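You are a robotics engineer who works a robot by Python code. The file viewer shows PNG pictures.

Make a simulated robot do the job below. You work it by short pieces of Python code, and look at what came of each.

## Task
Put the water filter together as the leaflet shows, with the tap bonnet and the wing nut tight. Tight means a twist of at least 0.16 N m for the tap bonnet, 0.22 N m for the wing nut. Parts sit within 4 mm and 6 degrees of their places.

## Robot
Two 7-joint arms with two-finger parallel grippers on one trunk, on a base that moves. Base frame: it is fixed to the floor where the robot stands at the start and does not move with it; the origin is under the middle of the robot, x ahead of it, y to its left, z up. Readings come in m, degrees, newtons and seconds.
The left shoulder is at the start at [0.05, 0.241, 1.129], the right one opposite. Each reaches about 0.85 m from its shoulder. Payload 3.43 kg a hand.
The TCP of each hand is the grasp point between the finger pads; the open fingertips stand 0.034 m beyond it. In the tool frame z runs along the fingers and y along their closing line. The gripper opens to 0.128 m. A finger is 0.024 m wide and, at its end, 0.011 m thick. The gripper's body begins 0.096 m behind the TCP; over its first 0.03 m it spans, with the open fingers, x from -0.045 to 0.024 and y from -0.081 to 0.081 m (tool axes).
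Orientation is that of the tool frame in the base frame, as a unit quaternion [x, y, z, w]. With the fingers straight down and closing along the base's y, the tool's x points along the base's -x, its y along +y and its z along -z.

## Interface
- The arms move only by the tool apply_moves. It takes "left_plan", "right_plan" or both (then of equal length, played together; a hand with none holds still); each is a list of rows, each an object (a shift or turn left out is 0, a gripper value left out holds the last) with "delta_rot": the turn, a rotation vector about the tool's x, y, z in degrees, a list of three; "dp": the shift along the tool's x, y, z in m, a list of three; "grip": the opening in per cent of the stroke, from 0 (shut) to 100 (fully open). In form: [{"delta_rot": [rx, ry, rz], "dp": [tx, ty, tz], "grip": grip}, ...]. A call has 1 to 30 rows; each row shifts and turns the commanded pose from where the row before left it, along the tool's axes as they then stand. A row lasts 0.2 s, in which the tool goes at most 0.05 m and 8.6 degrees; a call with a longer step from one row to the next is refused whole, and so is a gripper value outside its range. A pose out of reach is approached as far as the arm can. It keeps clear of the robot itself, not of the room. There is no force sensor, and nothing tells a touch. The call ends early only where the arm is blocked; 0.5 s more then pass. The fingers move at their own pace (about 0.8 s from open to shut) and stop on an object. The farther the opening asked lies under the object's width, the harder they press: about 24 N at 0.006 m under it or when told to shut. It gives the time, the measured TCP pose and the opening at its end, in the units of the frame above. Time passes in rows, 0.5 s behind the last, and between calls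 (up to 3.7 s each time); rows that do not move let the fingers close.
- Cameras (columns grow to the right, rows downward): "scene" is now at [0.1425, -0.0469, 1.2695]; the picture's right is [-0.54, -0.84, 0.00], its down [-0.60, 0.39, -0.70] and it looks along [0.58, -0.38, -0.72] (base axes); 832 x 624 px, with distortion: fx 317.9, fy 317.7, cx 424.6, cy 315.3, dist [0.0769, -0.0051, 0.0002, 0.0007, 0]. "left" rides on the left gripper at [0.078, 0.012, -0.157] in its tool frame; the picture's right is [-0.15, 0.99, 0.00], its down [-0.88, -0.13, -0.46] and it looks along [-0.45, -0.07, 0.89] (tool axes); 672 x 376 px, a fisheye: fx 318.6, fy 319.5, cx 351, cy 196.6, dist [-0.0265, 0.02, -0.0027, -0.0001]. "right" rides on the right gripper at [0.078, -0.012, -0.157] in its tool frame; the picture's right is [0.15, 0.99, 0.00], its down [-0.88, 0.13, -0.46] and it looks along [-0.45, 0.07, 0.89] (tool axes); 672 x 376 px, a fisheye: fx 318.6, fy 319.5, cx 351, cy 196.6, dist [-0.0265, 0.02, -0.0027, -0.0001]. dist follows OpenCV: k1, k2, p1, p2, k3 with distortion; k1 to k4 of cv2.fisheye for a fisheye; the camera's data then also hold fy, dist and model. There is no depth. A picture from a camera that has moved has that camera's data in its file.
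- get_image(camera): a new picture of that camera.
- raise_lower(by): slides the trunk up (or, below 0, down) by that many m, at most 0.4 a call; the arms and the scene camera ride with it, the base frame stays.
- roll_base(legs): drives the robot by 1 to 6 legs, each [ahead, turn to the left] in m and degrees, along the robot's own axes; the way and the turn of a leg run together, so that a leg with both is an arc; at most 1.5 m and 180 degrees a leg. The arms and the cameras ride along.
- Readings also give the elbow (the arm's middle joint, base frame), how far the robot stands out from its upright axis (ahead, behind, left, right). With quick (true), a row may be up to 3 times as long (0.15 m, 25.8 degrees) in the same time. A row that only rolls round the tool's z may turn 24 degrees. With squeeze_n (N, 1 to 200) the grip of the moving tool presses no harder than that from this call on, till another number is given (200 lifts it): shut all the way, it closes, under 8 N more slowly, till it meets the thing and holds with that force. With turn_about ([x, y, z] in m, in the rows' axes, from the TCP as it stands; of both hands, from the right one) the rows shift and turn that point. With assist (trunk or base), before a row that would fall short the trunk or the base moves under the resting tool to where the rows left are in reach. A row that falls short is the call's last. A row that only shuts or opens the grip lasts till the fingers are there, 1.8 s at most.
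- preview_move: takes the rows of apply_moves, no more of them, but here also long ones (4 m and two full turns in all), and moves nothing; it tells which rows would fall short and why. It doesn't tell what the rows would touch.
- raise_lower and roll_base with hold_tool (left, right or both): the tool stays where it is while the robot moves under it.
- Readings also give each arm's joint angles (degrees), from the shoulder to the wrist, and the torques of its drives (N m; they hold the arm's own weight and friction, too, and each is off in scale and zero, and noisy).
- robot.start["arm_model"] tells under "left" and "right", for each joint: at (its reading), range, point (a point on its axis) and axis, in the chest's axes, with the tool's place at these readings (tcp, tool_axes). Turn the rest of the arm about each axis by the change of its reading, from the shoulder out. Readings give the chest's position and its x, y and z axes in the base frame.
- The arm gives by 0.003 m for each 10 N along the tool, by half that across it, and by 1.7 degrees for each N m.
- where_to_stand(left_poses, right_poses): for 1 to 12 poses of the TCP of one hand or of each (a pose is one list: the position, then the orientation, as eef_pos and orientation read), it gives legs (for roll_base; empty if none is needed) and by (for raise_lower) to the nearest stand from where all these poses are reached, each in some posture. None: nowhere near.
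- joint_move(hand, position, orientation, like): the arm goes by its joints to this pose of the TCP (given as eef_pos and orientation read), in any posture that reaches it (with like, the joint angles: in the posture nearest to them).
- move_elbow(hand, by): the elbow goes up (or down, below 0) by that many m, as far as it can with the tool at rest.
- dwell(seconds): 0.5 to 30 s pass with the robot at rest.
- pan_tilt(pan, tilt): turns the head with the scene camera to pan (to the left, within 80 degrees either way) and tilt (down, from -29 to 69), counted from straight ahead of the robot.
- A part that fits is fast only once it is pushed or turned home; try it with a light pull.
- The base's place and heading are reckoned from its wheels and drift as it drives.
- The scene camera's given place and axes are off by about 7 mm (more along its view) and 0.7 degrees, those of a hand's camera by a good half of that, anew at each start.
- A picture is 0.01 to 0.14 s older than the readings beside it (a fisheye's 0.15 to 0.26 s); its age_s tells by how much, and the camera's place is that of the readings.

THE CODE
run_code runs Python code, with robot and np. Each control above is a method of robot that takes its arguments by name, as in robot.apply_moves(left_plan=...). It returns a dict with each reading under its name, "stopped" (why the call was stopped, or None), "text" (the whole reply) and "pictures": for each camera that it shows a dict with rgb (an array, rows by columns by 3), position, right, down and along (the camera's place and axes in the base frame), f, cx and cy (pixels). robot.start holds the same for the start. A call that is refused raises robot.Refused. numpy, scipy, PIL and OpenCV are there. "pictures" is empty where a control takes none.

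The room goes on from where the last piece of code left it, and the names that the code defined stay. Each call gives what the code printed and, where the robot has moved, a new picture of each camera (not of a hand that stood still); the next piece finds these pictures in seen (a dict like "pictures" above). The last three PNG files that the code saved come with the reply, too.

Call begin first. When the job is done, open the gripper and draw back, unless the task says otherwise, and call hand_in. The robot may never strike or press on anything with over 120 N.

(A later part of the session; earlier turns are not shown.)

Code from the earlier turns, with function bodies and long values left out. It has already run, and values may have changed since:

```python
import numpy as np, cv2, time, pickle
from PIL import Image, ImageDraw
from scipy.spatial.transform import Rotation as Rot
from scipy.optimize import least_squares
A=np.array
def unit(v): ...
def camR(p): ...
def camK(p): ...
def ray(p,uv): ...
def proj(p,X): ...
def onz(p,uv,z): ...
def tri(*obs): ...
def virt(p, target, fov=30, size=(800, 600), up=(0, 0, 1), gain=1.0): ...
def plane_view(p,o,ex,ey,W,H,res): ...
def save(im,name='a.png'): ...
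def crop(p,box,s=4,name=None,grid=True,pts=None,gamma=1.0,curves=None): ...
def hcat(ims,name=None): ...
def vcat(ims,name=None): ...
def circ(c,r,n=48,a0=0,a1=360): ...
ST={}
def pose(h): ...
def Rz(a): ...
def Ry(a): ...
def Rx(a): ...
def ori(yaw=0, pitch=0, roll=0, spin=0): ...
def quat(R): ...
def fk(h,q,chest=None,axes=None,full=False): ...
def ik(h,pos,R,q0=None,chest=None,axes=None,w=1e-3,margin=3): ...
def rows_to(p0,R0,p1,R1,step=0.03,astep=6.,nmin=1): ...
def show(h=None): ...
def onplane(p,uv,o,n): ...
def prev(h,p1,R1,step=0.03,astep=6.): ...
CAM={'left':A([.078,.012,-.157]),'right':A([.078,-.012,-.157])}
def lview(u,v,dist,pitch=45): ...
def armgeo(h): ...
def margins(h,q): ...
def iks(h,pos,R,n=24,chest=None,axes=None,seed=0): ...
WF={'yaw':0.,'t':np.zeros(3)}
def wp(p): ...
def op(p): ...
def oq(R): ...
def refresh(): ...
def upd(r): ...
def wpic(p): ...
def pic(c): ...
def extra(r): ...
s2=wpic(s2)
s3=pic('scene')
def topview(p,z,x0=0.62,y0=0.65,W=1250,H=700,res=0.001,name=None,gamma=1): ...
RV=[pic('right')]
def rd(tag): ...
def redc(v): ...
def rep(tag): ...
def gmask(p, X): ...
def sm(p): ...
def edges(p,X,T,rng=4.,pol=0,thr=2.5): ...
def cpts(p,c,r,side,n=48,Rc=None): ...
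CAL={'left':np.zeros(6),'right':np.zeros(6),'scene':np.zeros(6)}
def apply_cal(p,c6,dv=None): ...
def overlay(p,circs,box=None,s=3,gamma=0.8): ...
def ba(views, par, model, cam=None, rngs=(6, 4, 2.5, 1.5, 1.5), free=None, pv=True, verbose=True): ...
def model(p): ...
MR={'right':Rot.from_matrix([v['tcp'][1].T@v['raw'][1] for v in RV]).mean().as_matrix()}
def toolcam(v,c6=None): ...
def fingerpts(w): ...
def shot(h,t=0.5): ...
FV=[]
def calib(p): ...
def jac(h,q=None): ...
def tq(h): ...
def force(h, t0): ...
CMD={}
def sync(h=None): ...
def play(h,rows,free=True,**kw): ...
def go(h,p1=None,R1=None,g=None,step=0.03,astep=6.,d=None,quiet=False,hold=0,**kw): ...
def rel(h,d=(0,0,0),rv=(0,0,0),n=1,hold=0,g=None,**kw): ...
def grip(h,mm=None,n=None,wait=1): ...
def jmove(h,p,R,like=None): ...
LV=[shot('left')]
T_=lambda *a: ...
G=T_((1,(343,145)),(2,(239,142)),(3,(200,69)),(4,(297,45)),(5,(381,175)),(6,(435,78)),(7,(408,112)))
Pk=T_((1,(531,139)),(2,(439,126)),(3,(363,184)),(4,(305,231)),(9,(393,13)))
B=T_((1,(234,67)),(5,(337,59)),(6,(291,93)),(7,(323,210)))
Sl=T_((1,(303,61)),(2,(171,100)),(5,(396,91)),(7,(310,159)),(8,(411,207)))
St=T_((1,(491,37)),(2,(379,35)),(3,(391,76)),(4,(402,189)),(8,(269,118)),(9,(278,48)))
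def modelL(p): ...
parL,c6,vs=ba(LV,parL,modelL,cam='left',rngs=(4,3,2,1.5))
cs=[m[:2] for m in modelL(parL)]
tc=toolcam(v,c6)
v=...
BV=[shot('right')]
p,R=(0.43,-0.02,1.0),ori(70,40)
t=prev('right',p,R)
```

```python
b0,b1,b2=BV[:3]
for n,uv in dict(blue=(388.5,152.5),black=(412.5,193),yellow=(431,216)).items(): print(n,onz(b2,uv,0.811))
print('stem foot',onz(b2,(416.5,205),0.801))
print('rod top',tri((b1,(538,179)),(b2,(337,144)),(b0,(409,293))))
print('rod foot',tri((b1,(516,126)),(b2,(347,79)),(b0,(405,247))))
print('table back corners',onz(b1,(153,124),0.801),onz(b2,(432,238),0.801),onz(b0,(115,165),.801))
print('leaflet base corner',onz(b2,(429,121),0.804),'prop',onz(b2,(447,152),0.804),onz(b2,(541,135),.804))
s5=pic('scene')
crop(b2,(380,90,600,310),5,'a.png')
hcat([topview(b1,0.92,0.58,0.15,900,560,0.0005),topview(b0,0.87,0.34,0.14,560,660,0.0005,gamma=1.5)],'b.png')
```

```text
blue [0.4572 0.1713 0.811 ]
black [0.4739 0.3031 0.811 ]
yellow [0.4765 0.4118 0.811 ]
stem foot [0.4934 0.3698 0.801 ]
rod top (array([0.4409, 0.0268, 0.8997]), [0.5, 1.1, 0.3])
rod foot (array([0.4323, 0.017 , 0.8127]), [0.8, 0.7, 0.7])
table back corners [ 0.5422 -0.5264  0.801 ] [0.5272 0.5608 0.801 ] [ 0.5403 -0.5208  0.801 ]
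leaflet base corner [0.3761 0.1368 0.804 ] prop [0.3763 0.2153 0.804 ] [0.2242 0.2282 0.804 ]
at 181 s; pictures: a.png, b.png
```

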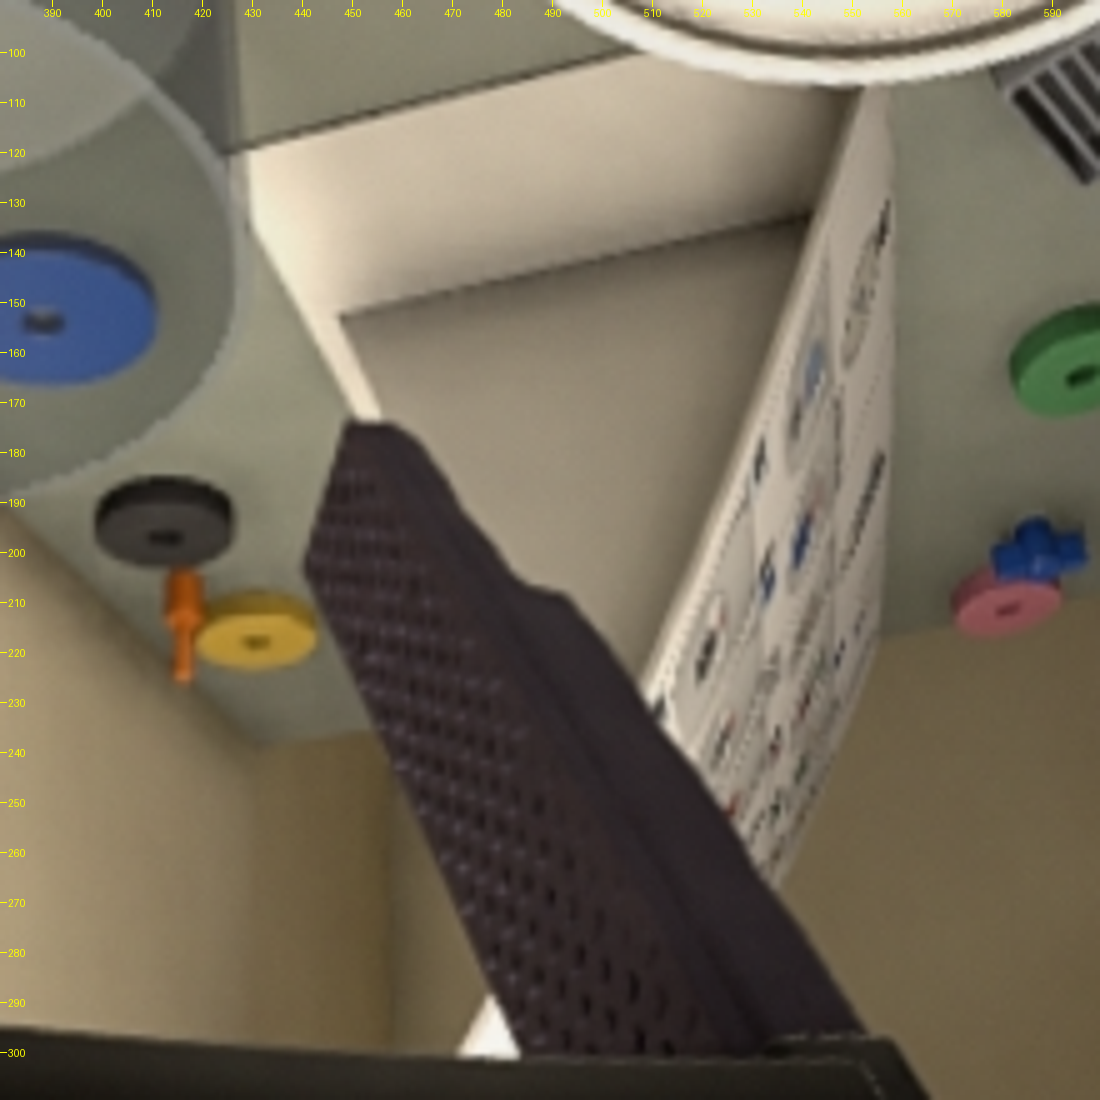

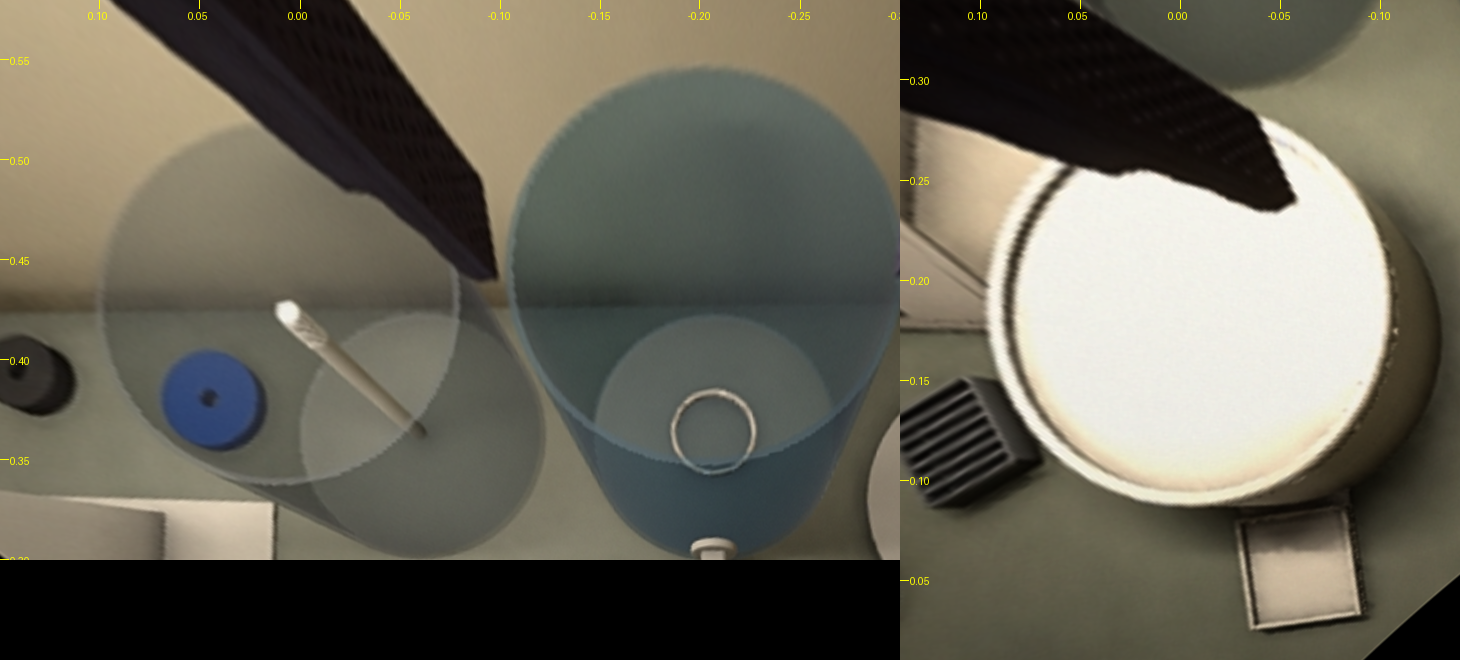

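```python
pT=dict(bx=.440,by=-.203,bz=.932,br=.094,ri=.031,rz=.81,cx=.441,cy=.026,cz=.912,cr=.094,sx=.19,sy=-.005,sz=.868,sr=.102)
def modelT(p):
    return [((p['bx'],p['by'],p['bz']),p['br'],'all'),((p['bx'],p['by'],p['rz']),p['ri'],'near'),((p['cx'],p['cy'],p['cz']),p['cr'],'all'),((p['sx'],p['sy'],p['sz']),p['sr'],'far2')]
vw=[b0,b1,b2,RV[5],FV[0],LV[5],LV[10],LV[1]]
pT,_,vs=ba(vw,pT,modelT,rngs=(7,5,3,2,1.5))
cs=[m[:2] for m in modelT(pT)]
vcat([overlay(vs[i],cs,(0,0,672,300),2) for i in(0,1)],'a.png')
```

```text
bx=437.5(0.6) by=-203.4(0.3) bz=929.2(0.5) br=94.1(0.3) ri=30.2(0.4) rz=804.2(0.8) cx=436.8(0.5) cy=22.5(0.5) cz=910.0(0.4) cr=94.7(0.2) sx=190.2(0.3) sy=2.1(0.4) sz=863.4(0.4) sr=102.2(0.2)
resid {0: (223, 0.4), 1: (65, 0.24), 2: (264, 0.18), 3: (265, 0.13)}
view noise [0.36 0.42 0.31] [0.01 0.01 0.01]
at 181 s; pictures: a.png
```

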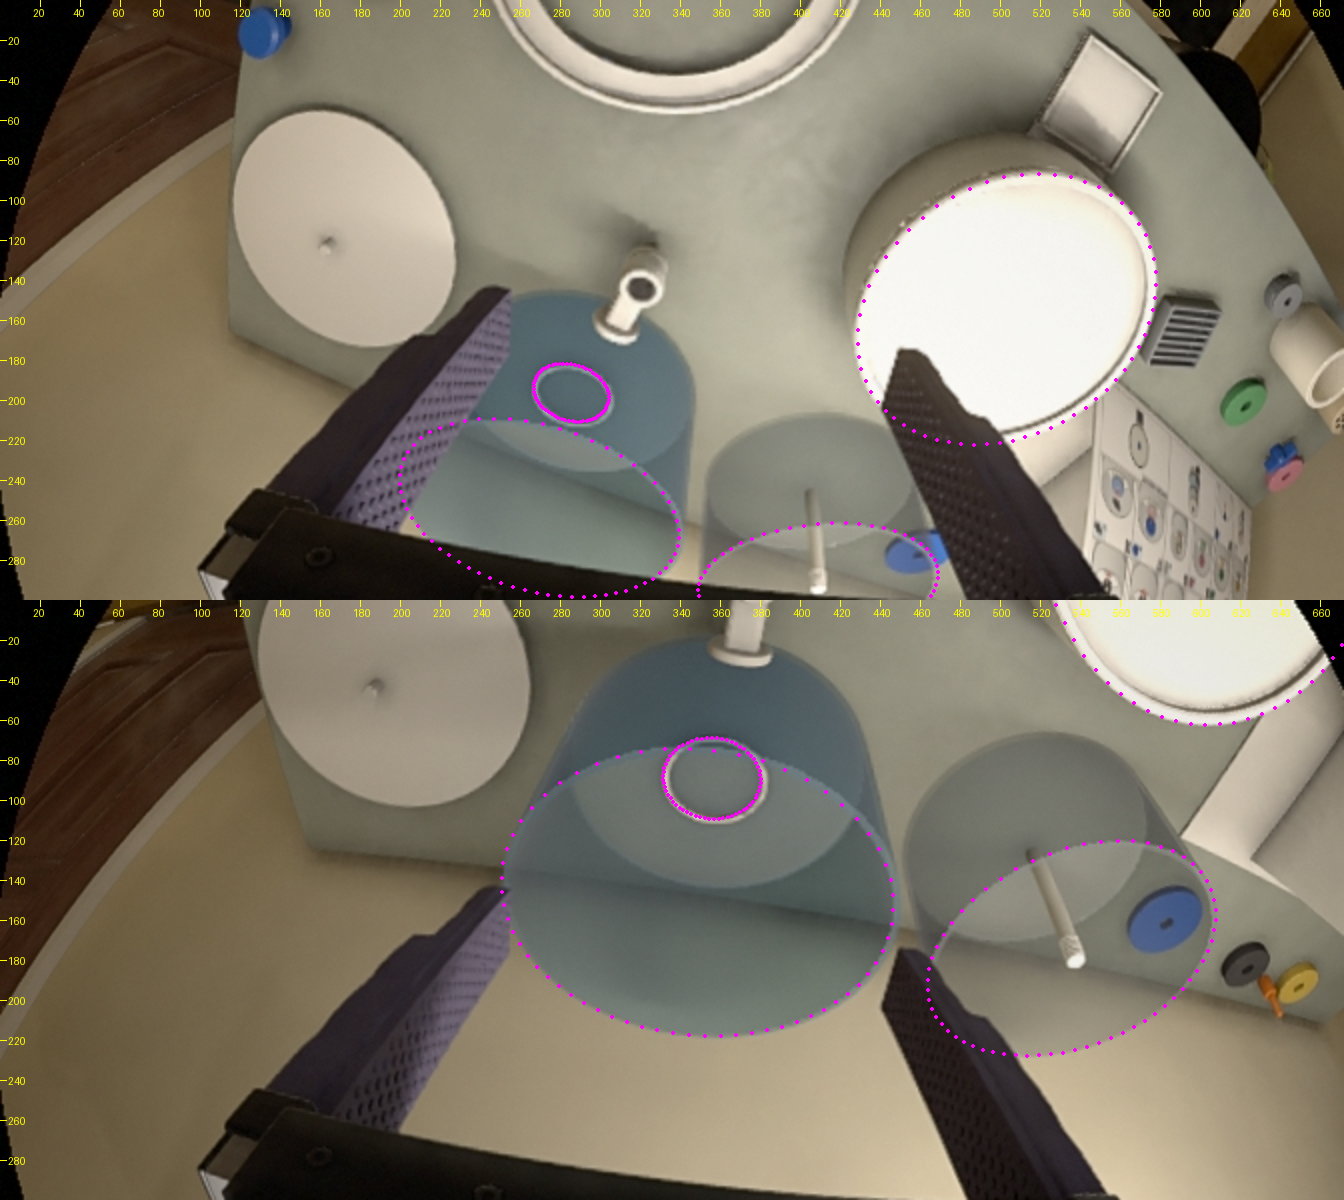

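```python
LM={'red':((.1679,-.4419,.809),.0358),'grey':((.0311,-.4973,.8135),.026),'lid':((.3816,-.4152,.8115),.0974),'green':((.1249,.3384,.812),.0265),'pink':((.1411,.535,.812),.0265),
    'sleeve':((.038,.324,.8655),.0347),'stones':((.0356,.4809,.8327),.0275),'stand':((.1902,.0021,.8634),.1022),'clear':((.4368,.0225,.91),.0947),'tank':((.4375,-.2034,.9295),.0945)}
pts3=[LM[k][0] for k in('red','grey','green','pink','sleeve','stones')]+[(.0314,.2536,.816),(.0347,-.4319,.818),(.4409,.0268,.8997),(.3816,-.4152,.822)]
uv=[(664,411),(760,498),(224,426),(104,419),(188,471),(79,484),(252,484),(709,490),(413,274),(603,319)]
f=lambda c:(proj(apply_cal(s5,c),A(pts3))-A(uv)).ravel()
sol=least_squares(f,np.zeros(6)); print(sol.x,sol.fun.round(1)); CAL['scene']=sol.x
ml=lambda p:[(c,r,'far2') for c,r in LM.values()]
_,c6,vs=ba([s5],{},ml,cam='scene',rngs=(2,1.5,1.2),pv=False); CAL['scene']=c6
calib(s5)
vcat([overlay(s5,list(LM.values()),(40,200,800,540),2)],'a.png')
lb=[onz(s5,(347,391),.801),onz(s5,(117,388),.801)]; print(lb)
exl=unit(lb[1]-lb[0])
print(onplane(s5,(343,231),lb[0],exl),onplane(s5,(74,216),lb[1],exl))
s3['cam']='scene'; s3c=dict(s3); calib(s3c)
s2c=dict(s2); s2c['raw']=(s2['position'],camR(s2)); s2c['cam']='scene'; calib(s2c)
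print('shelf corner',tri((s2c,(645,337)),(s3c,(772,357))),'lamp end',tri((s2c,(579,334)),(s3c,(671,350))))
```

```text
[-0.0029 -0.0038 -0.0083 -0.0167  0.015  -0.0123] [-0.3 -1.2 -1.4 -0.1 -0.1 -0.1 -0.   0.1  0.5 -1.2 -0.2  0.1  0.3  0.8  1.8  1.2 -1.8  0.   0.7  0.4]

resid {0: (26, 0.45), 1: (12, 0.47), 2: (46, 0.3), 3: (18, 0.1), 4: (19, 0.13), 5: (25, 0.07), 6: (19, 0.08), 7: (50, 0.12), 8: (42, 0.35), 9: (47, 0.16)}
cal mm [ 0.84  6.47 -9.31] deg [-0.21  0.66 -0.65] sd [0.75 0.83 0.28 1.23 0.83 0.52]
[array([0.1956, 0.1435, 0.801 ]), array([0.2049, 0.5633, 0.801 ])]
[0.3609 0.1398 1.0529] [0.3603 0.5598 1.0623]
shelf corner (array([ 0.3066, -0.4499,  1.3248]), [0.1, 0.2]) lamp end (array([ 0.3203, -0.3395,  1.328 ]), [0.2, 0.4])
at 181 s; pictures: a.png
```

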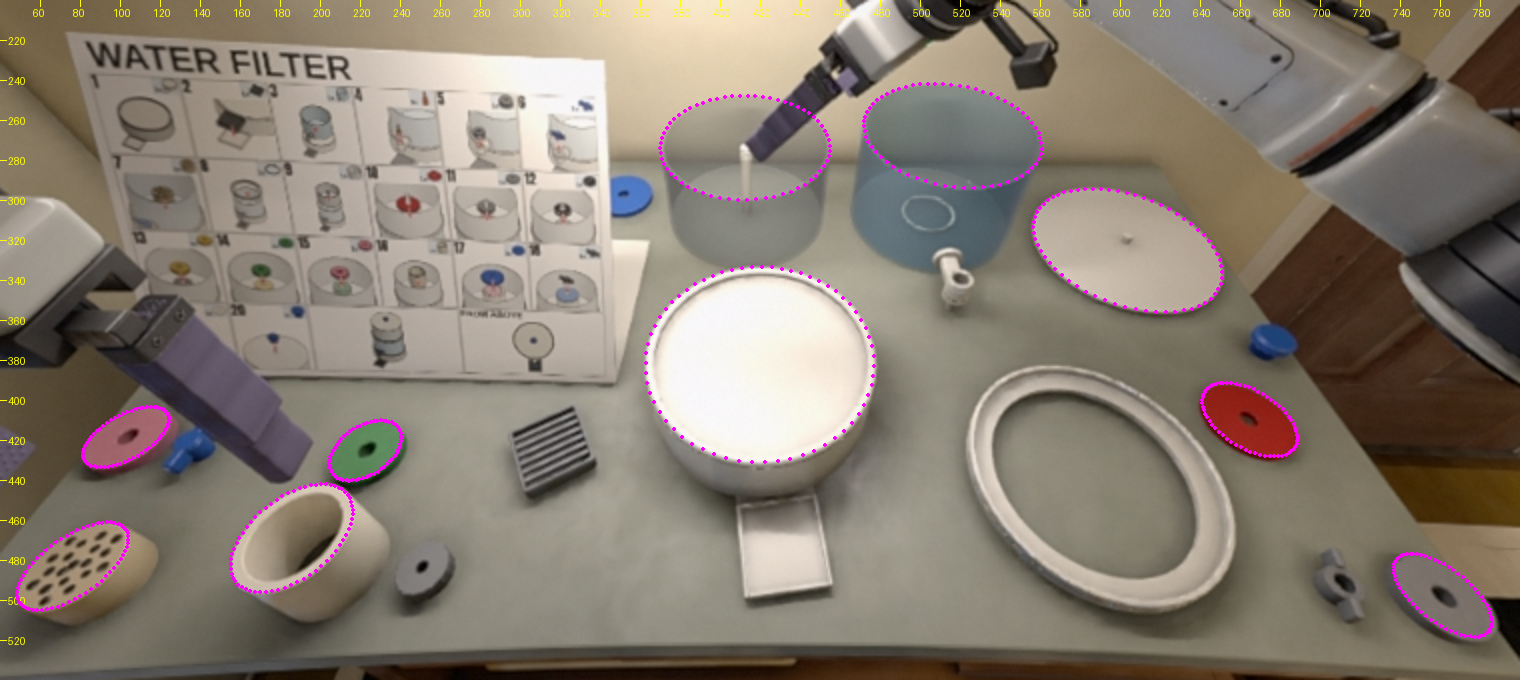

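```python
lib10=r'''
def frames(h,q,chest=None,axes=None):
    m=robot.start['arm_model'][h]
    R=np.eye(3); t=np.zeros(3); pts=[]; ax=[]
    for i in range(7):
        a=m.setdefault('_a',[unit(x) for x in m['axis']])[i]; p=A(m['point'][i])
        pts.append(R@p+t); ax.append(R@a)
        th=np.radians(q[i]-m['at'][i]); K=A([[0,-a[2],a[1]],[a[2],0,-a[0]],[-a[1],a[0],0]])
        Ri=np.eye(3)+np.sin(th)*K+(1-np.cos(th))*K@K
        t=t+R@(p-Ri@p); R=R@Ri
    c=A(ST['chest position']) if chest is None else A(chest); Cx=A(ST['chest axes']).T if axes is None else axes
    return Cx@(R@A(m['tcp'])+t)+c, Cx@R@A(m['tool_axes']).T, A(pts)@Cx.T+c, A(ax)@Cx.T
def fk(h,q,chest=None,axes=None,full=False):
    o=frames(h,q,chest,axes); return o[:3] if full else o[:2]
def hand_spheres(h,w=0.07):
    S=[]
    for y in np.linspace(-.068,.068,6):
        S+=[(.009,y,-.108,.018),(-.02,y,-.115,.025)]
    S+=[(0,0,-.15,.038),(0,0,-.185,.038)]
    c=CAM[h]; S+=[(c[0]+.008,c[1],c[2]-.012,.03),(.05,c[1],-.19,.015)]
    for sg in(-1,1):
        for z in(-.08,-.055,-.03,-.005): S.append((0,sg*(w/2+.009),z,.016))
        S.append((0,sg*(w/2+.005),.022,.013))
    return A(S)
def spheres(h,q,chest=None,axes=None,w=0.07):
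    p,R,P,ax=frames(h,q,chest,axes); S=[]
    for t in np.linspace(0,1,6): S.append(np.r_[P[1]+(P[3]-P[1])*t,.055])
    for s in(-1,1): S.append(np.r_[P[3]+ax[3]*.022*s,.05]); S.append(np.r_[P[5]+ax[5]*.018*s,.045])
    fa=unit(P[5]-P[4])
    for t in np.linspace(.06,.25,7): S.append(np.r_[P[5]-fa*t,.043+.03*t])
    H=hand_spheres(h,w)
    return np.vstack([A(S),np.c_[H[:,:3]@R.T+p,H[:,3]]])
def dbox(P,lo,hi):
    d=np.maximum(A(lo)-P,P-A(hi)); return np.linalg.norm(np.maximum(d,0),axis=1)+np.minimum(d.max(1),0)
def dcyl(P,c,r,z0,z1):
    d=np.c_[np.hypot(P[:,0]-c[0],P[:,1]-c[1])-r,np.maximum(z0-P[:,2],P[:,2]-z1)]
    return np.linalg.norm(np.maximum(d,0),axis=1)+np.minimum(d.max(1),0)
def dpoly(P2,V):
    V=A(V); d=np.full(len(P2),9.); ins=np.ones(len(P2),bool)
    for a,b in zip(V,np.roll(V,-1,0)):
        e=b-a; t=np.clip((P2-a)@e/(e@e),0,1); d=np.minimum(d,np.linalg.norm(P2-a-t[:,None]*e,axis=1)); ins&=(e[0]*(P2[:,1]-a[1])-e[1]*(P2[:,0]-a[0]))>0
    return np.where(ins,-d,d)
def dprism(P,V,y0,y1):
    d=np.c_[dpoly(np.c_[P[:,0]-0.022*(P[:,1]-.14),P[:,2]],V),np.maximum(y0-P[:,1],P[:,1]-y1)]
    return np.linalg.norm(np.maximum(d,0),axis=1)+np.minimum(d.max(1),0)
OBS={'wall':lambda P:0.538-P[:,0],'lwall':lambda P:0.78-P[:,1],
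     'shelf':lambda P:dbox(P,(.30,-.46,1.32),(.6,.8,2)),
     'leaf':lambda P:dprism(P,[(.196,.8),(.203,.8),(.353,1.06),(.346,1.064)],.14,.565),
     'prop':lambda P:dprism(P,[(.2,.8),(.378,.8),(.353,1.06)],.212,.49),
     'clear':lambda P:dcyl(P,(.4368,.0225),.095,.8,.91),'tank':lambda P:dcyl(P,(.4375,-.2034),.095,.8,.93),'stand':lambda P:dcyl(P,(.19,.002),.103,.8,.864),
     'sleeve':lambda P:dcyl(P,(.038,.324),.035,.8,.866)}
def clear(h,q=None,chest=None,axes=None,w=0.07,skip=()):
    q=ST[h+'_joint angles'] if q is None else q
    S=spheres(h,q,chest,axes,w); return {k:f(S[:,:3])-S[:,3] for k,f in OBS.items() if k not in skip}
def cmin(*a,**k):
    return {n:(int(round(d.min()*1000)),int(d.argmin())) for n,d in clear(*a,**k).items() if d.min()<0.06}
'''
open('lib10.py','w').write(lib10); exec(lib10)
def drawsph(v,S):
    im=Image.fromarray(v['rgb']).resize((v['rgb'].shape[1]*2,v['rgb'].shape[0]*2),Image.BICUBIC); d=ImageDraw.Draw(im)
    for s_ in S:
        z=unit(s_[:3]-v['position']); x=unit(np.cross(z,[0,0,1])); y=np.cross(z,x); t=np.linspace(0,6.3,30)
        if z@v['along']<0.3: continue
        q=proj(v,s_[:3]+s_[3]*(np.cos(t)[:,None]*x+np.sin(t)[:,None]*y)); d.line([tuple(a*2+.5) for a in q],fill=(0,255,0))
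    return im
im=drawsph(s5,np.vstack([spheres('right',ST['right_joint angles'],w=.128),spheres('left',ST['left_joint angles'],w=.128)])); im.crop((0,150,1664,1000)).save('a.png'); print(cmin('right'))
```

```text
{}
at 181 s; pictures: a.png
```

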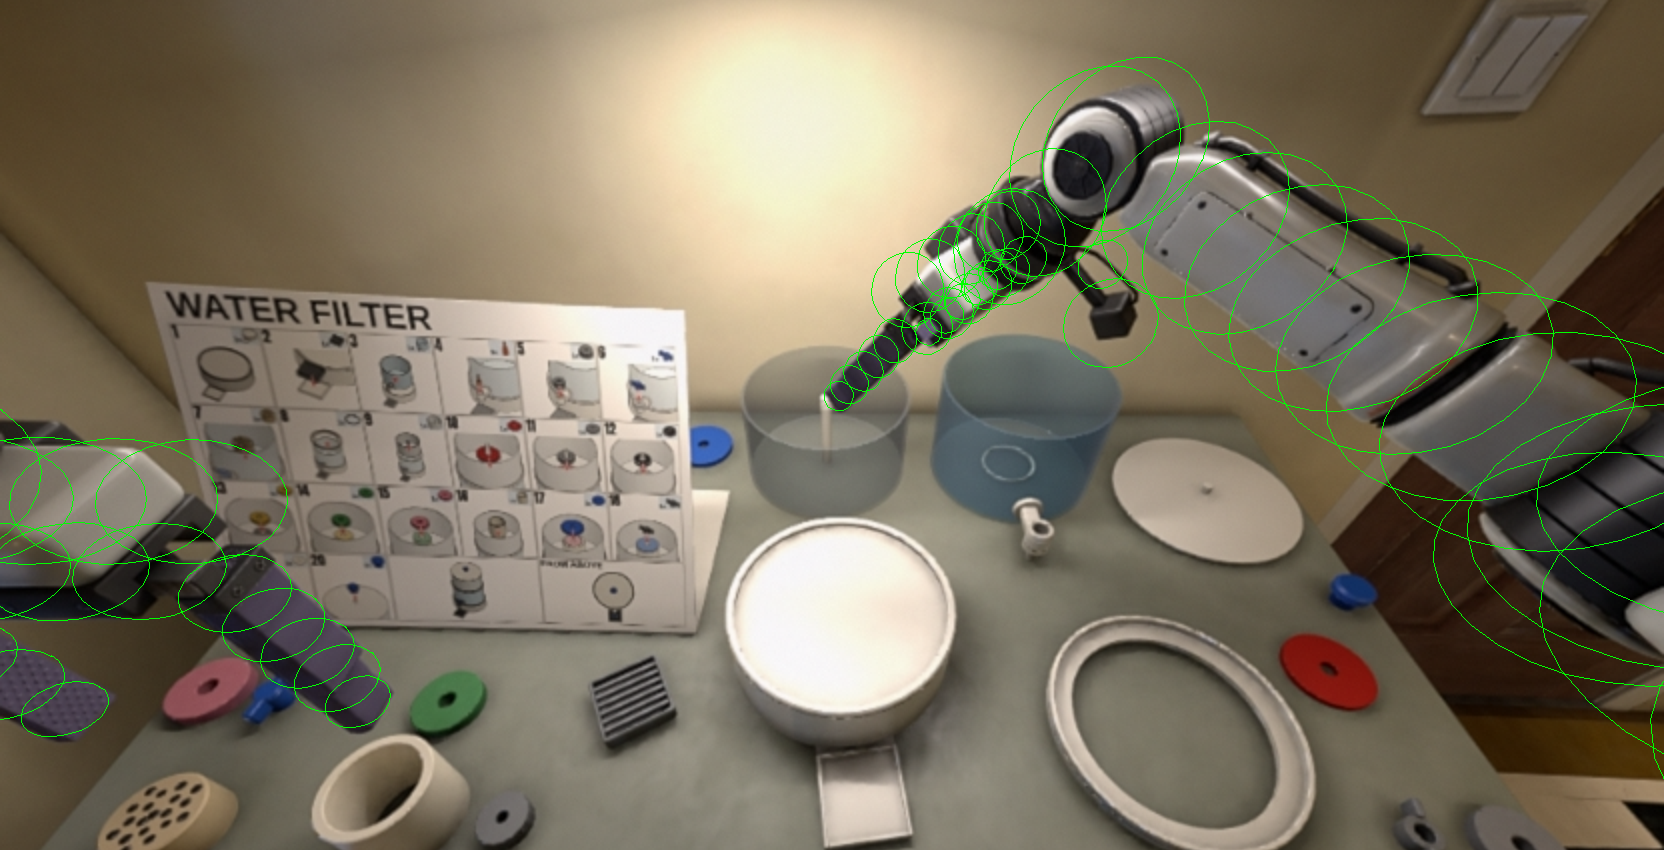

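```python
go('right',(0.2,-0.2,1.03),ori(20,15))
go('right',(0.0,-0.38,1.03),ori(60,0))
go('right',(-0.10,-0.44,1.03),ori(120,0)); w1=shot('right')
go('left',(-0.10,0.42,1.03),ori(-100,0)); w2=shot('left')
print(ST['base'],ST['stands out'],ST['chest position'])
hcat([topview(w2,0.1,0.15,0.8,650,800,0.00125,gamma=.6),topview(w1,0.1,0.15,0.3,650,800,0.00125,gamma=.6)],'a.png')
```

```text
right at [ 0.1984 -0.2012  1.0311] err [-1.6 -1.2  1.1] [ 0.  -0.1 -0.1] w 0.1278 q [ 74  48 -60 111  77 -99  38]
right at [ 0.0028 -0.3803  1.0249] err [ 2.8 -0.3 -5.1] [ 0.2 -0.1 -0.1] w 0.1278 q [ 64  97 -53 133 100 -96 -21]
right at [-0.101  -0.4389  1.0271] err [-1.   1.1 -2.9] [-0.1 -0.5  0.1] w 0.1278 q [  74  127  -66  140  104  -89 -105]
left at [-0.1     0.4234  1.0289] err [ 0.   3.4 -1.1] [-0.2 -0.   0.1] w 0.128 q [ 77 124 -66 143 105 -92 -80]
[-0.2845 -0.0006  0.2   ] [0.28, 0.28, 0.574, 0.564] [-0.2827  0.0004  1.2051]
at 192 s; pictures: scene, right, left, a.png
```

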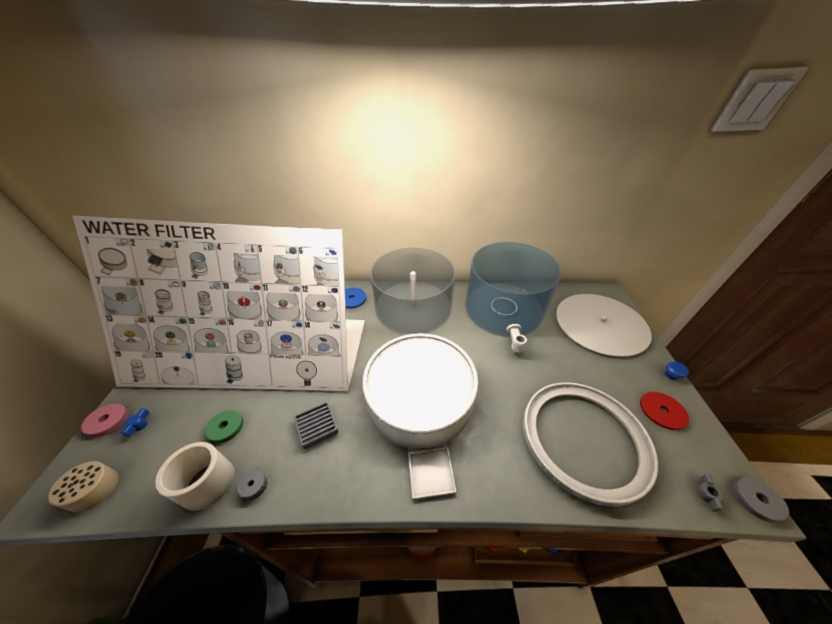

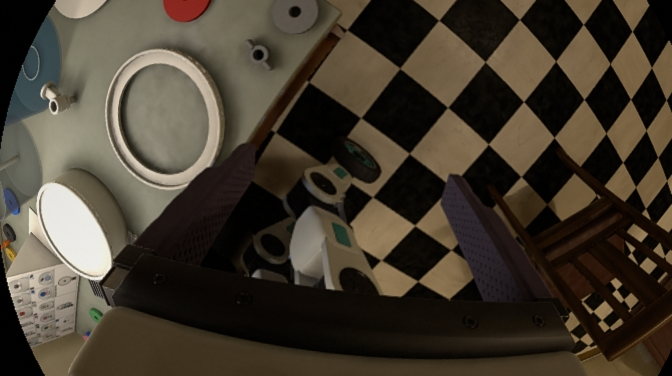

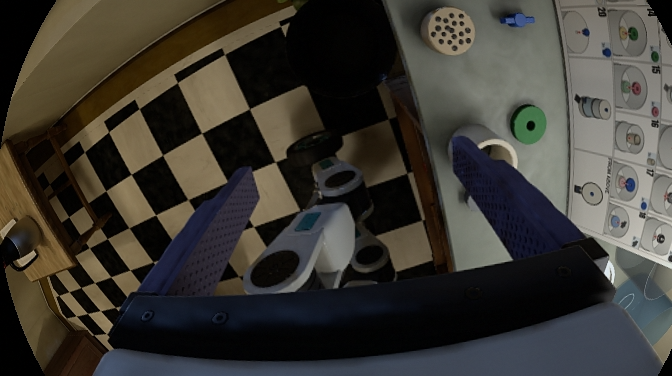

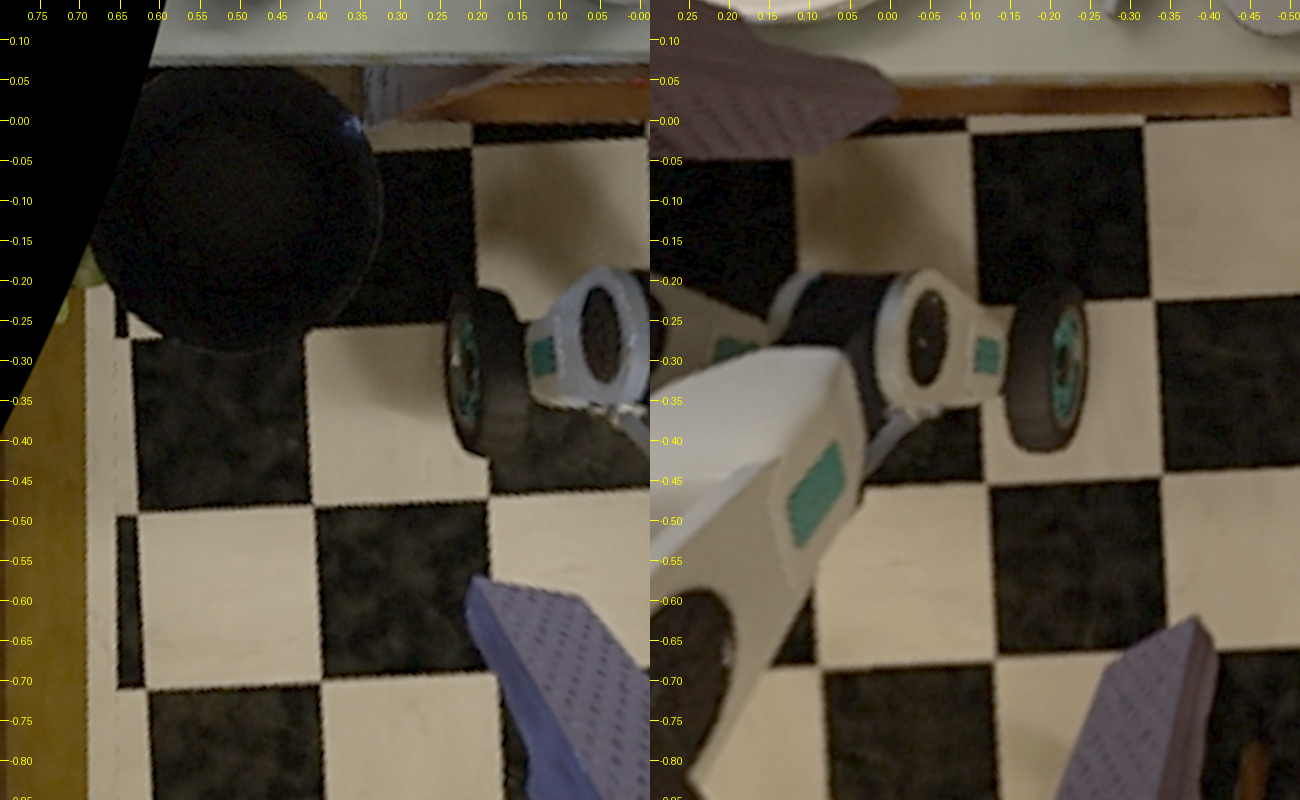

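```python
from scipy.optimize import minimize
rgR=A(robot.start['arm_model']['right']['range'])
def best(tip,base,zc,q0,w=0.07,ydir=None,maxlean=35,verbose=True):
    ch=A([base[0],base[1],zc]); ax=Rz(base[2]); tip=A(tip)
    def cons_eq(x):
        p,R,_,_=frames('right',x[:7]*50,ch,ax); e=[*((p+R[:,2]*.034-tip)*20),R[2,1]*2]
        if ydir is not None: e.append((R[:2,1]@A([np.cos(np.radians(ydir)),np.sin(np.radians(ydir))]))*2)
        return A(e)
    def cons_in(x):
        c=clear('right',x[:7]*50,ch,ax,w); R=frames('right',x[:7]*50,ch,ax)[1]
        return np.r_[np.concatenate([(d[:-10] if k=='wall' else d)-x[7]/20 for k,d in c.items() if k in('wall','shelf','leaf','prop','clear')])*20,(-R[2,2]-np.cos(np.radians(maxlean)))*5]
    bnds=[((a+6)/50,(b-6)/50) for a,b in rgR]; bnds[3]=(22/50,138/50)
    s_=minimize(lambda x:-x[7],np.r_[A(q0)/50,0],method='SLSQP',bounds=bnds+[(None,None)],constraints=[{'type':'eq','fun':cons_eq},{'type':'ineq','fun':cons_in}],options={'maxiter':60})
    q=s_.x[:7]*50; p,R,P,_=frames('right',q,ch,ax)
    yaw=np.degrees(np.arctan2(-R[0,1],R[1,1])); pit=np.degrees(np.arcsin((Rz(-yaw)@R[:,2])[0]))
    if verbose: print(s_.success,'clr %.0f'%(s_.x[7]*50),'yaw %.0f pitch %.0f'%(yaw,pit),'q',q.round(0),'elbow',P[3].round(2),cmin('right',q,ch,ax,w))
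    return q,s_.x[7]/20
TG={'blue':(.457,.171,.805),'black':(.474,.303,.805),'stem':(.493,.370,.825),'yellow':(.4765,.412,.805)}
t=time.time()
for base,zc in(((-.295,.10,90),1.22),((-.295,.10,90),1.13),((-.295,.10,70),1.2)):
    print(base,zc)
    for k in('black','yellow'):
        for y0 in(0,180):
            q0,e=ik('right',A(TG[k])+[0,0,.034],ori(y0+10,0),[10,100,0,40,90,-70,0 if y0==0 else 150],A([base[0],base[1],zc]),Rz(base[2]))
            print(k,y0,end=' '); best(TG[k],base,zc,q0)
print(time.time()-t)
```

```text
(-0.295, 0.1, 90) 1.22
black 0 False clr 4 yaw 12 pitch -1 q [-55.  83.  27.  49. 107. -67.  29.] elbow [0.25 0.14 1.19] {'wall': (4, 9), 'leaf': (27, 12), 'prop': (4, 31)}
black 180 True clr 4 yaw -133 pitch -8 q [  2. 102. -65.  64. 144. -39. 166.] elbow [0.25 0.16 1.27] {'wall': (4, 27), 'shelf': (15, 8), 'leaf': (33, 10), 'prop': (4, 18)}
yellow 0 True clr 1 yaw 15 pitch 1 q [ 48.  70. -55.  22.  89. -75.  23.] elbow [0.23 0.25 1.15] {'wall': (1, 18), 'leaf': (1, 13), 'prop': (1, 31)}
yellow 180 True clr -4 yaw -120 pitch -13 q [ 102.   88. -141.   53.  119.  -48.  166.] elbow [0.26 0.17 1.21] {'wall': (-4, 27), 'shelf': (54, 8), 'leaf': (19, 11), 'prop': (-4, 18)}
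(-0.295, 0.1, 90) 1.13
black 0 True clr 5 yaw 9 pitch -1 q [-18. 111. -50.  55. 158. -59.  17.] elbow [0.24 0.19 1.22] {'wall': (5, 9), 'leaf': (29, 31), 'prop': (5, 31)}
black 180 True clr 4 yaw -133 pitch -8 q [  6. 114. -66.  71. 147. -45. 166.] elbow [0.24 0.15 1.24] {'wall': (4, 31), 'shelf': (46, 8), 'leaf': (27, 10), 'prop': (4, 18)}
yellow 0 True clr 1 yaw 52 pitch 19 q [ 23. 105. -60.  71. 116. -44.   3.] elbow [0.25 0.13 1.19] {'wall': (1, 18), 'leaf': (1, 10), 'prop': (1, 31)}
yellow 180 True clr 2 yaw -131 pitch -9 q [-34. 115. -31.  57. 158. -48. 166.] elbow [0.23 0.23 1.22] {'wall': (2, 27), 'leaf': (22, 10), 'prop': (2, 18)}
(-0.295, 0.1, 70) 1.2
black 0 False clr 4 yaw 11 pitch -1 q [  91.   57. -141.   35.  135.  -66.   26.] elbow [0.25 0.15 1.19] {'wall': (4, 18), 'leaf': (28, 12), 'prop': (4, 31)}
black 180 True clr -3 yaw -119 pitch -13 q [ 104.   73. -141.   61.  118.  -48.  166.] elbow [0.26 0.06 1.21] {'wall': (-3, 27), 'shelf': (52, 8), 'leaf': (21, 11), 'prop': (-3, 18)}
yellow 0 True clr 1 yaw 52 pitch 19 q [  97.   57. -141.   51.  125.  -40.    0.] elbow [0.25 0.15 1.2 ] {'wall': (1, 18), 'leaf': (2, 10), 'prop': (1, 31)}
yellow 180 True clr -2 yaw -125 pitch -11 q [  89.   48. -141.   31.  140.  -55.  166.] elbow [0.23 0.19 1.18] {'wall': (-2, 27), 'leaf': (10, 11), 'prop': (-2, 18)}
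11.95608925819397
at 192 s; pictures: none, as the robot has not moved
```

```python
print('chair',onz(w1,(558,152),0),onz(w1,(490,185),0),onz(w2,(110,215),0),onz(w2,(55,130),0))
go('left',(0.0,0.27,1.03),ori(-20,0))
go('right',(0.02,-0.36,1.05),ori(-20,0))
def drive(legs,**kw):
    t=ST['time']; r=upd(robot.roll_base(legs=legs,**kw)); sync(); print('base',ST['base'],'dt',round(ST['time']-t,1),r['stopped'],extra(r),ST['stands out']); return r
drive([[-0.02,0]])
for i in range(3):
    r=drive([[0,30]])
    if r['stopped']: break
upd(robot.pan_tilt(pan=-65,tilt=40))
show()
```

```text
chair [-1.0084 -0.8023  0.    ] [-0.8567 -0.4582  0.    ] [-1.5558  0.2266  0.    ] [-1.6527  0.8029  0.    ]
STOP/SHORT: None off mm [-80.5 127.5  -0.3] deg [ -0.1   0.5 -65.7]
left at [-0.0805  0.3975  1.0297] err [-80.5 127.5  -0.3] [ -0.1   0.5 -65.7] w 0.128 q [ 76 116 -63 144 105 -94 -56]
Traceback (most recent call last):
  File "code38", line 3, in <module>
    go('left',(0.0,0.27,1.03),ori(-20,0))
    ~~^^^^^^^^^^^^^^^^^^^^^^^^^^^^^^^^^^^
RuntimeError: move fell short
at 193 s; pictures: scene, left
```

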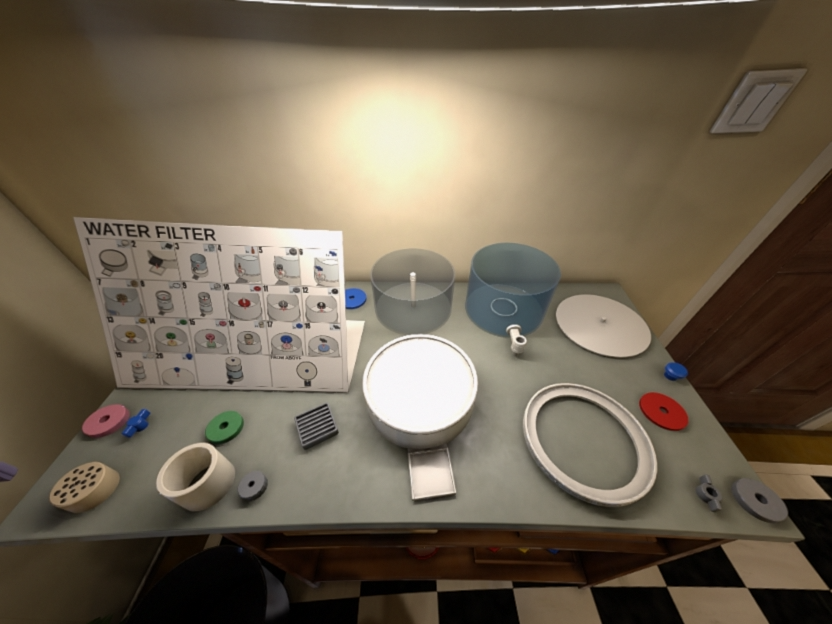

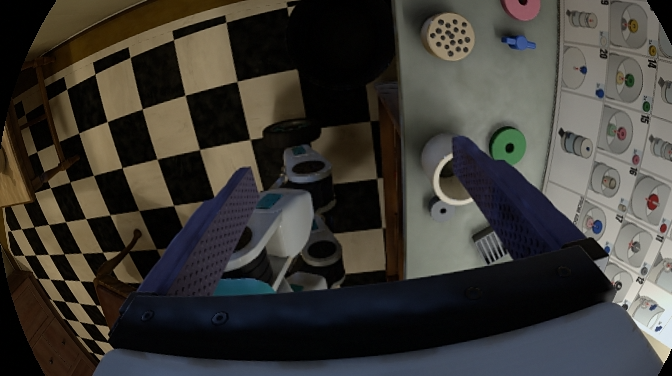

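```python
go('left',(0.02,0.38,1.03),ori(-20,0))
go('right',(0.03,-0.38,1.05),ori(-20,0))
def drive(legs,**kw):
    t=ST['time']; r=upd(robot.roll_base(legs=legs,**kw)); sync(); print('base',ST['base'],'dt',round(ST['time']-t,1),r['stopped'],extra(r),ST['stands out']); return r
drive([[-0.02,0]])
for i in range(3):
    r=drive([[0,30]])
    if r['stopped']: break
upd(robot.pan_tilt(pan=-65,tilt=40))
show()
```

```text
left at [0.0221 0.3778 1.03  ] err [ 2.1 -2.2 -0. ] [-0.2  0.   0. ] w 0.128 q [  68   90  -55  129   99 -100   20]
right at [ 0.0283 -0.3805  1.05  ] err [-1.7 -0.5 -0. ] [0.  0.1 0.3] w 0.1278 q [  57   88  -39  127  101 -105   60]
base [-0.3033  0.0013  0.3   ] dt 1.0 None [] [0.358, 0.28, 0.613, 0.614]
base [-0.3039 -0.0015 28.9   ] dt 2.0 None [] [0.359, 0.28, 0.613, 0.614]
base [-0.3036 -0.0004 58.5   ] dt 2.0 None [] [0.359, 0.28, 0.613, 0.614]
base [-0.3034  0.0028 87.5   ] dt 1.9 None [] [0.358, 0.28, 0.613, 0.614]
left p [-0.6658  0.3232  1.0315] z [ 0.004  0.001 -1.   ] y [-0.922  0.388 -0.004] w 0.128 q [68.4, 90.3, -54.5, 129.3, 99.2, -100.5, 19.5]
right p [0.0925 0.294  1.0505] z [ 0.003 -0.    -1.   ] y [-0.925  0.38  -0.003] w 0.1278 q [57.3, 88.6, -38.9, 127.1, 100.7, -105.1, 59.5]
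at 210 s; pictures: scene, right, left
```

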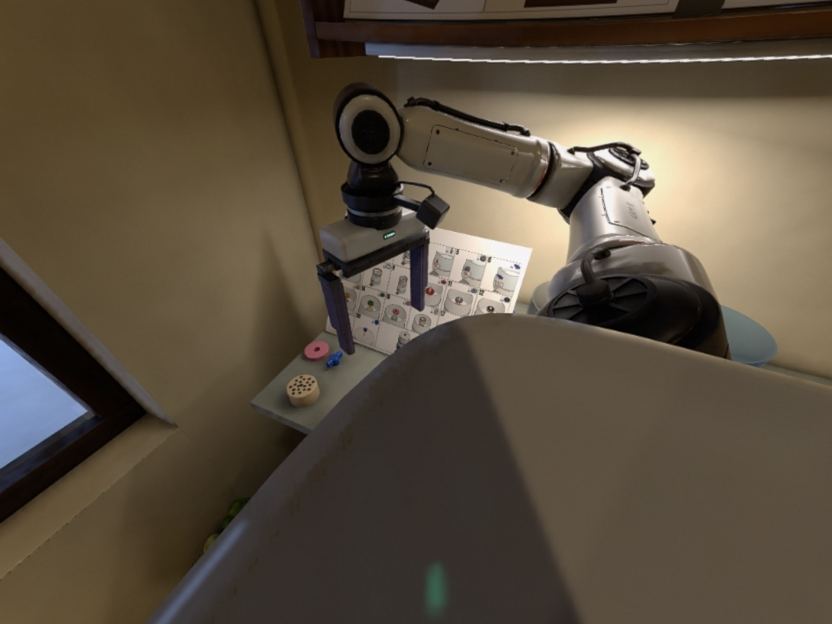

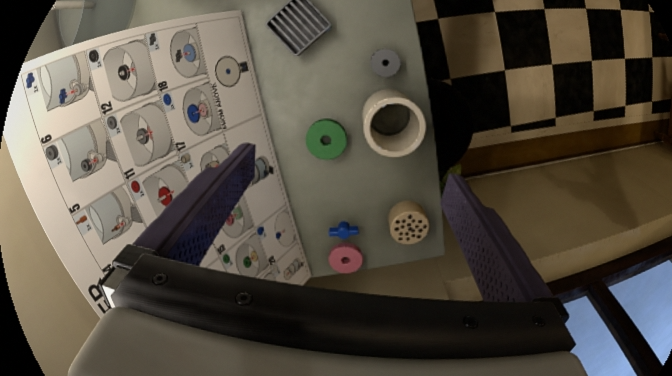

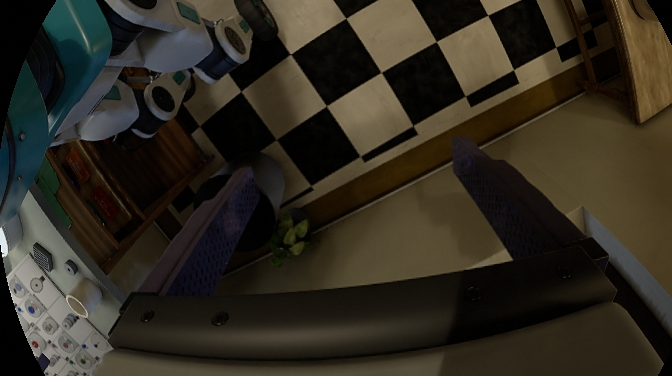

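```python
lib11=r'''
def moved_pic(v,a,t):
    Rm=Rz(a); q=dict(v); t=A([t[0],t[1],0]); q['position']=Rm@v['position']+t
    for k in('right','down','along'): q[k]=Rm@v[k]
    q['raw']=(Rm@v['raw'][0]+t,Rm@v['raw'][1])
    for k in('tcp','tcp0'):
        if k in v: q[k]=(Rm@v[k][0]+t,Rm@v[k][1])
    return q
def reloc(views,names,x0=(0,0,0),rngs=(10,6,4,2.5,1.5),apply=True):
    x=A(x0,float)
    for v in views: sm(v)
    for rng in rngs:
        obs=[]
        for v in views:
            q=moved_pic(v,x[0],x[1:]/1000)
            for n in names:
                u,X,T=cpts(q,*LM[n],'far2',n=48)
                if len(X)==0: continue
                e,nn,ok=edges(q,X,T,rng)
                if ok.sum()>3: obs.append((v,X[ok],e[ok],nn[ok],n))
        def res(x): return np.concatenate([((proj(moved_pic(v,x[0],x[1:]/1000),X)-e)*nn).sum(1) for v,X,e,nn,n in obs])
        x=least_squares(res,x,loss='cauchy',f_scale=max(.5,rng/4)).x
    print('reloc yaw %.2f dx %.1f dy %.1f'%tuple(x),[(n,len(X),round(float(np.median(np.abs(((proj(moved_pic(v,x[0],x[1:]/1000),X)-e)*nn).sum(1)))),2)) for v,X,e,nn,n in obs])
    if apply:
        t=A([x[1],x[2],0])/1000; WF['yaw']+=x[0]; WF['t']=Rz(x[0])@WF['t']+t; refresh()
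        for h in CMD: CMD[h]=(Rz(x[0])@CMD[h][0]+t,Rz(x[0])@CMD[h][1])
    return [moved_pic(v,x[0],x[1:]/1000) for v in views]
'''
open('lib11.py','w').write(lib11); exec(lib11)
LM['bonnet']=((.0314,.2536,.816),.018)
drive([[0.09,0]])
v=shot('right'); vs=reloc([v],['green','pink','sleeve','stones','bonnet']); print(ST['base'])
overlay(vs[0],[LM[k] for k in['green','pink','sleeve','stones','bonnet']],(150,0,550,280),3).save('a.png'); show('right'); print(cmin('right',w=.128))
```

```text
base [-0.2996  0.0919 87.4   ] dt 1.4 None [] [0.359, 0.28, 0.613, 0.614]
reloc yaw 0.59 dx 2.1 dy 12.7 [('green', 7, 0.65), ('pink', 11, 0.79), ('sleeve', 11, 0.68), ('stones', 18, 0.46)]
[-0.2984  0.102  87.9874]
right p [0.0951 0.4    1.0503] z [ 0.001 -0.004 -1.   ] y [-0.927  0.374 -0.003] w 0.1278 q [57.3, 88.6, -38.9, 127.1, 100.7, -105.1, 59.5]
{'shelf': (53, 8)}
at 212 s; pictures: scene, right, left, a.png
```

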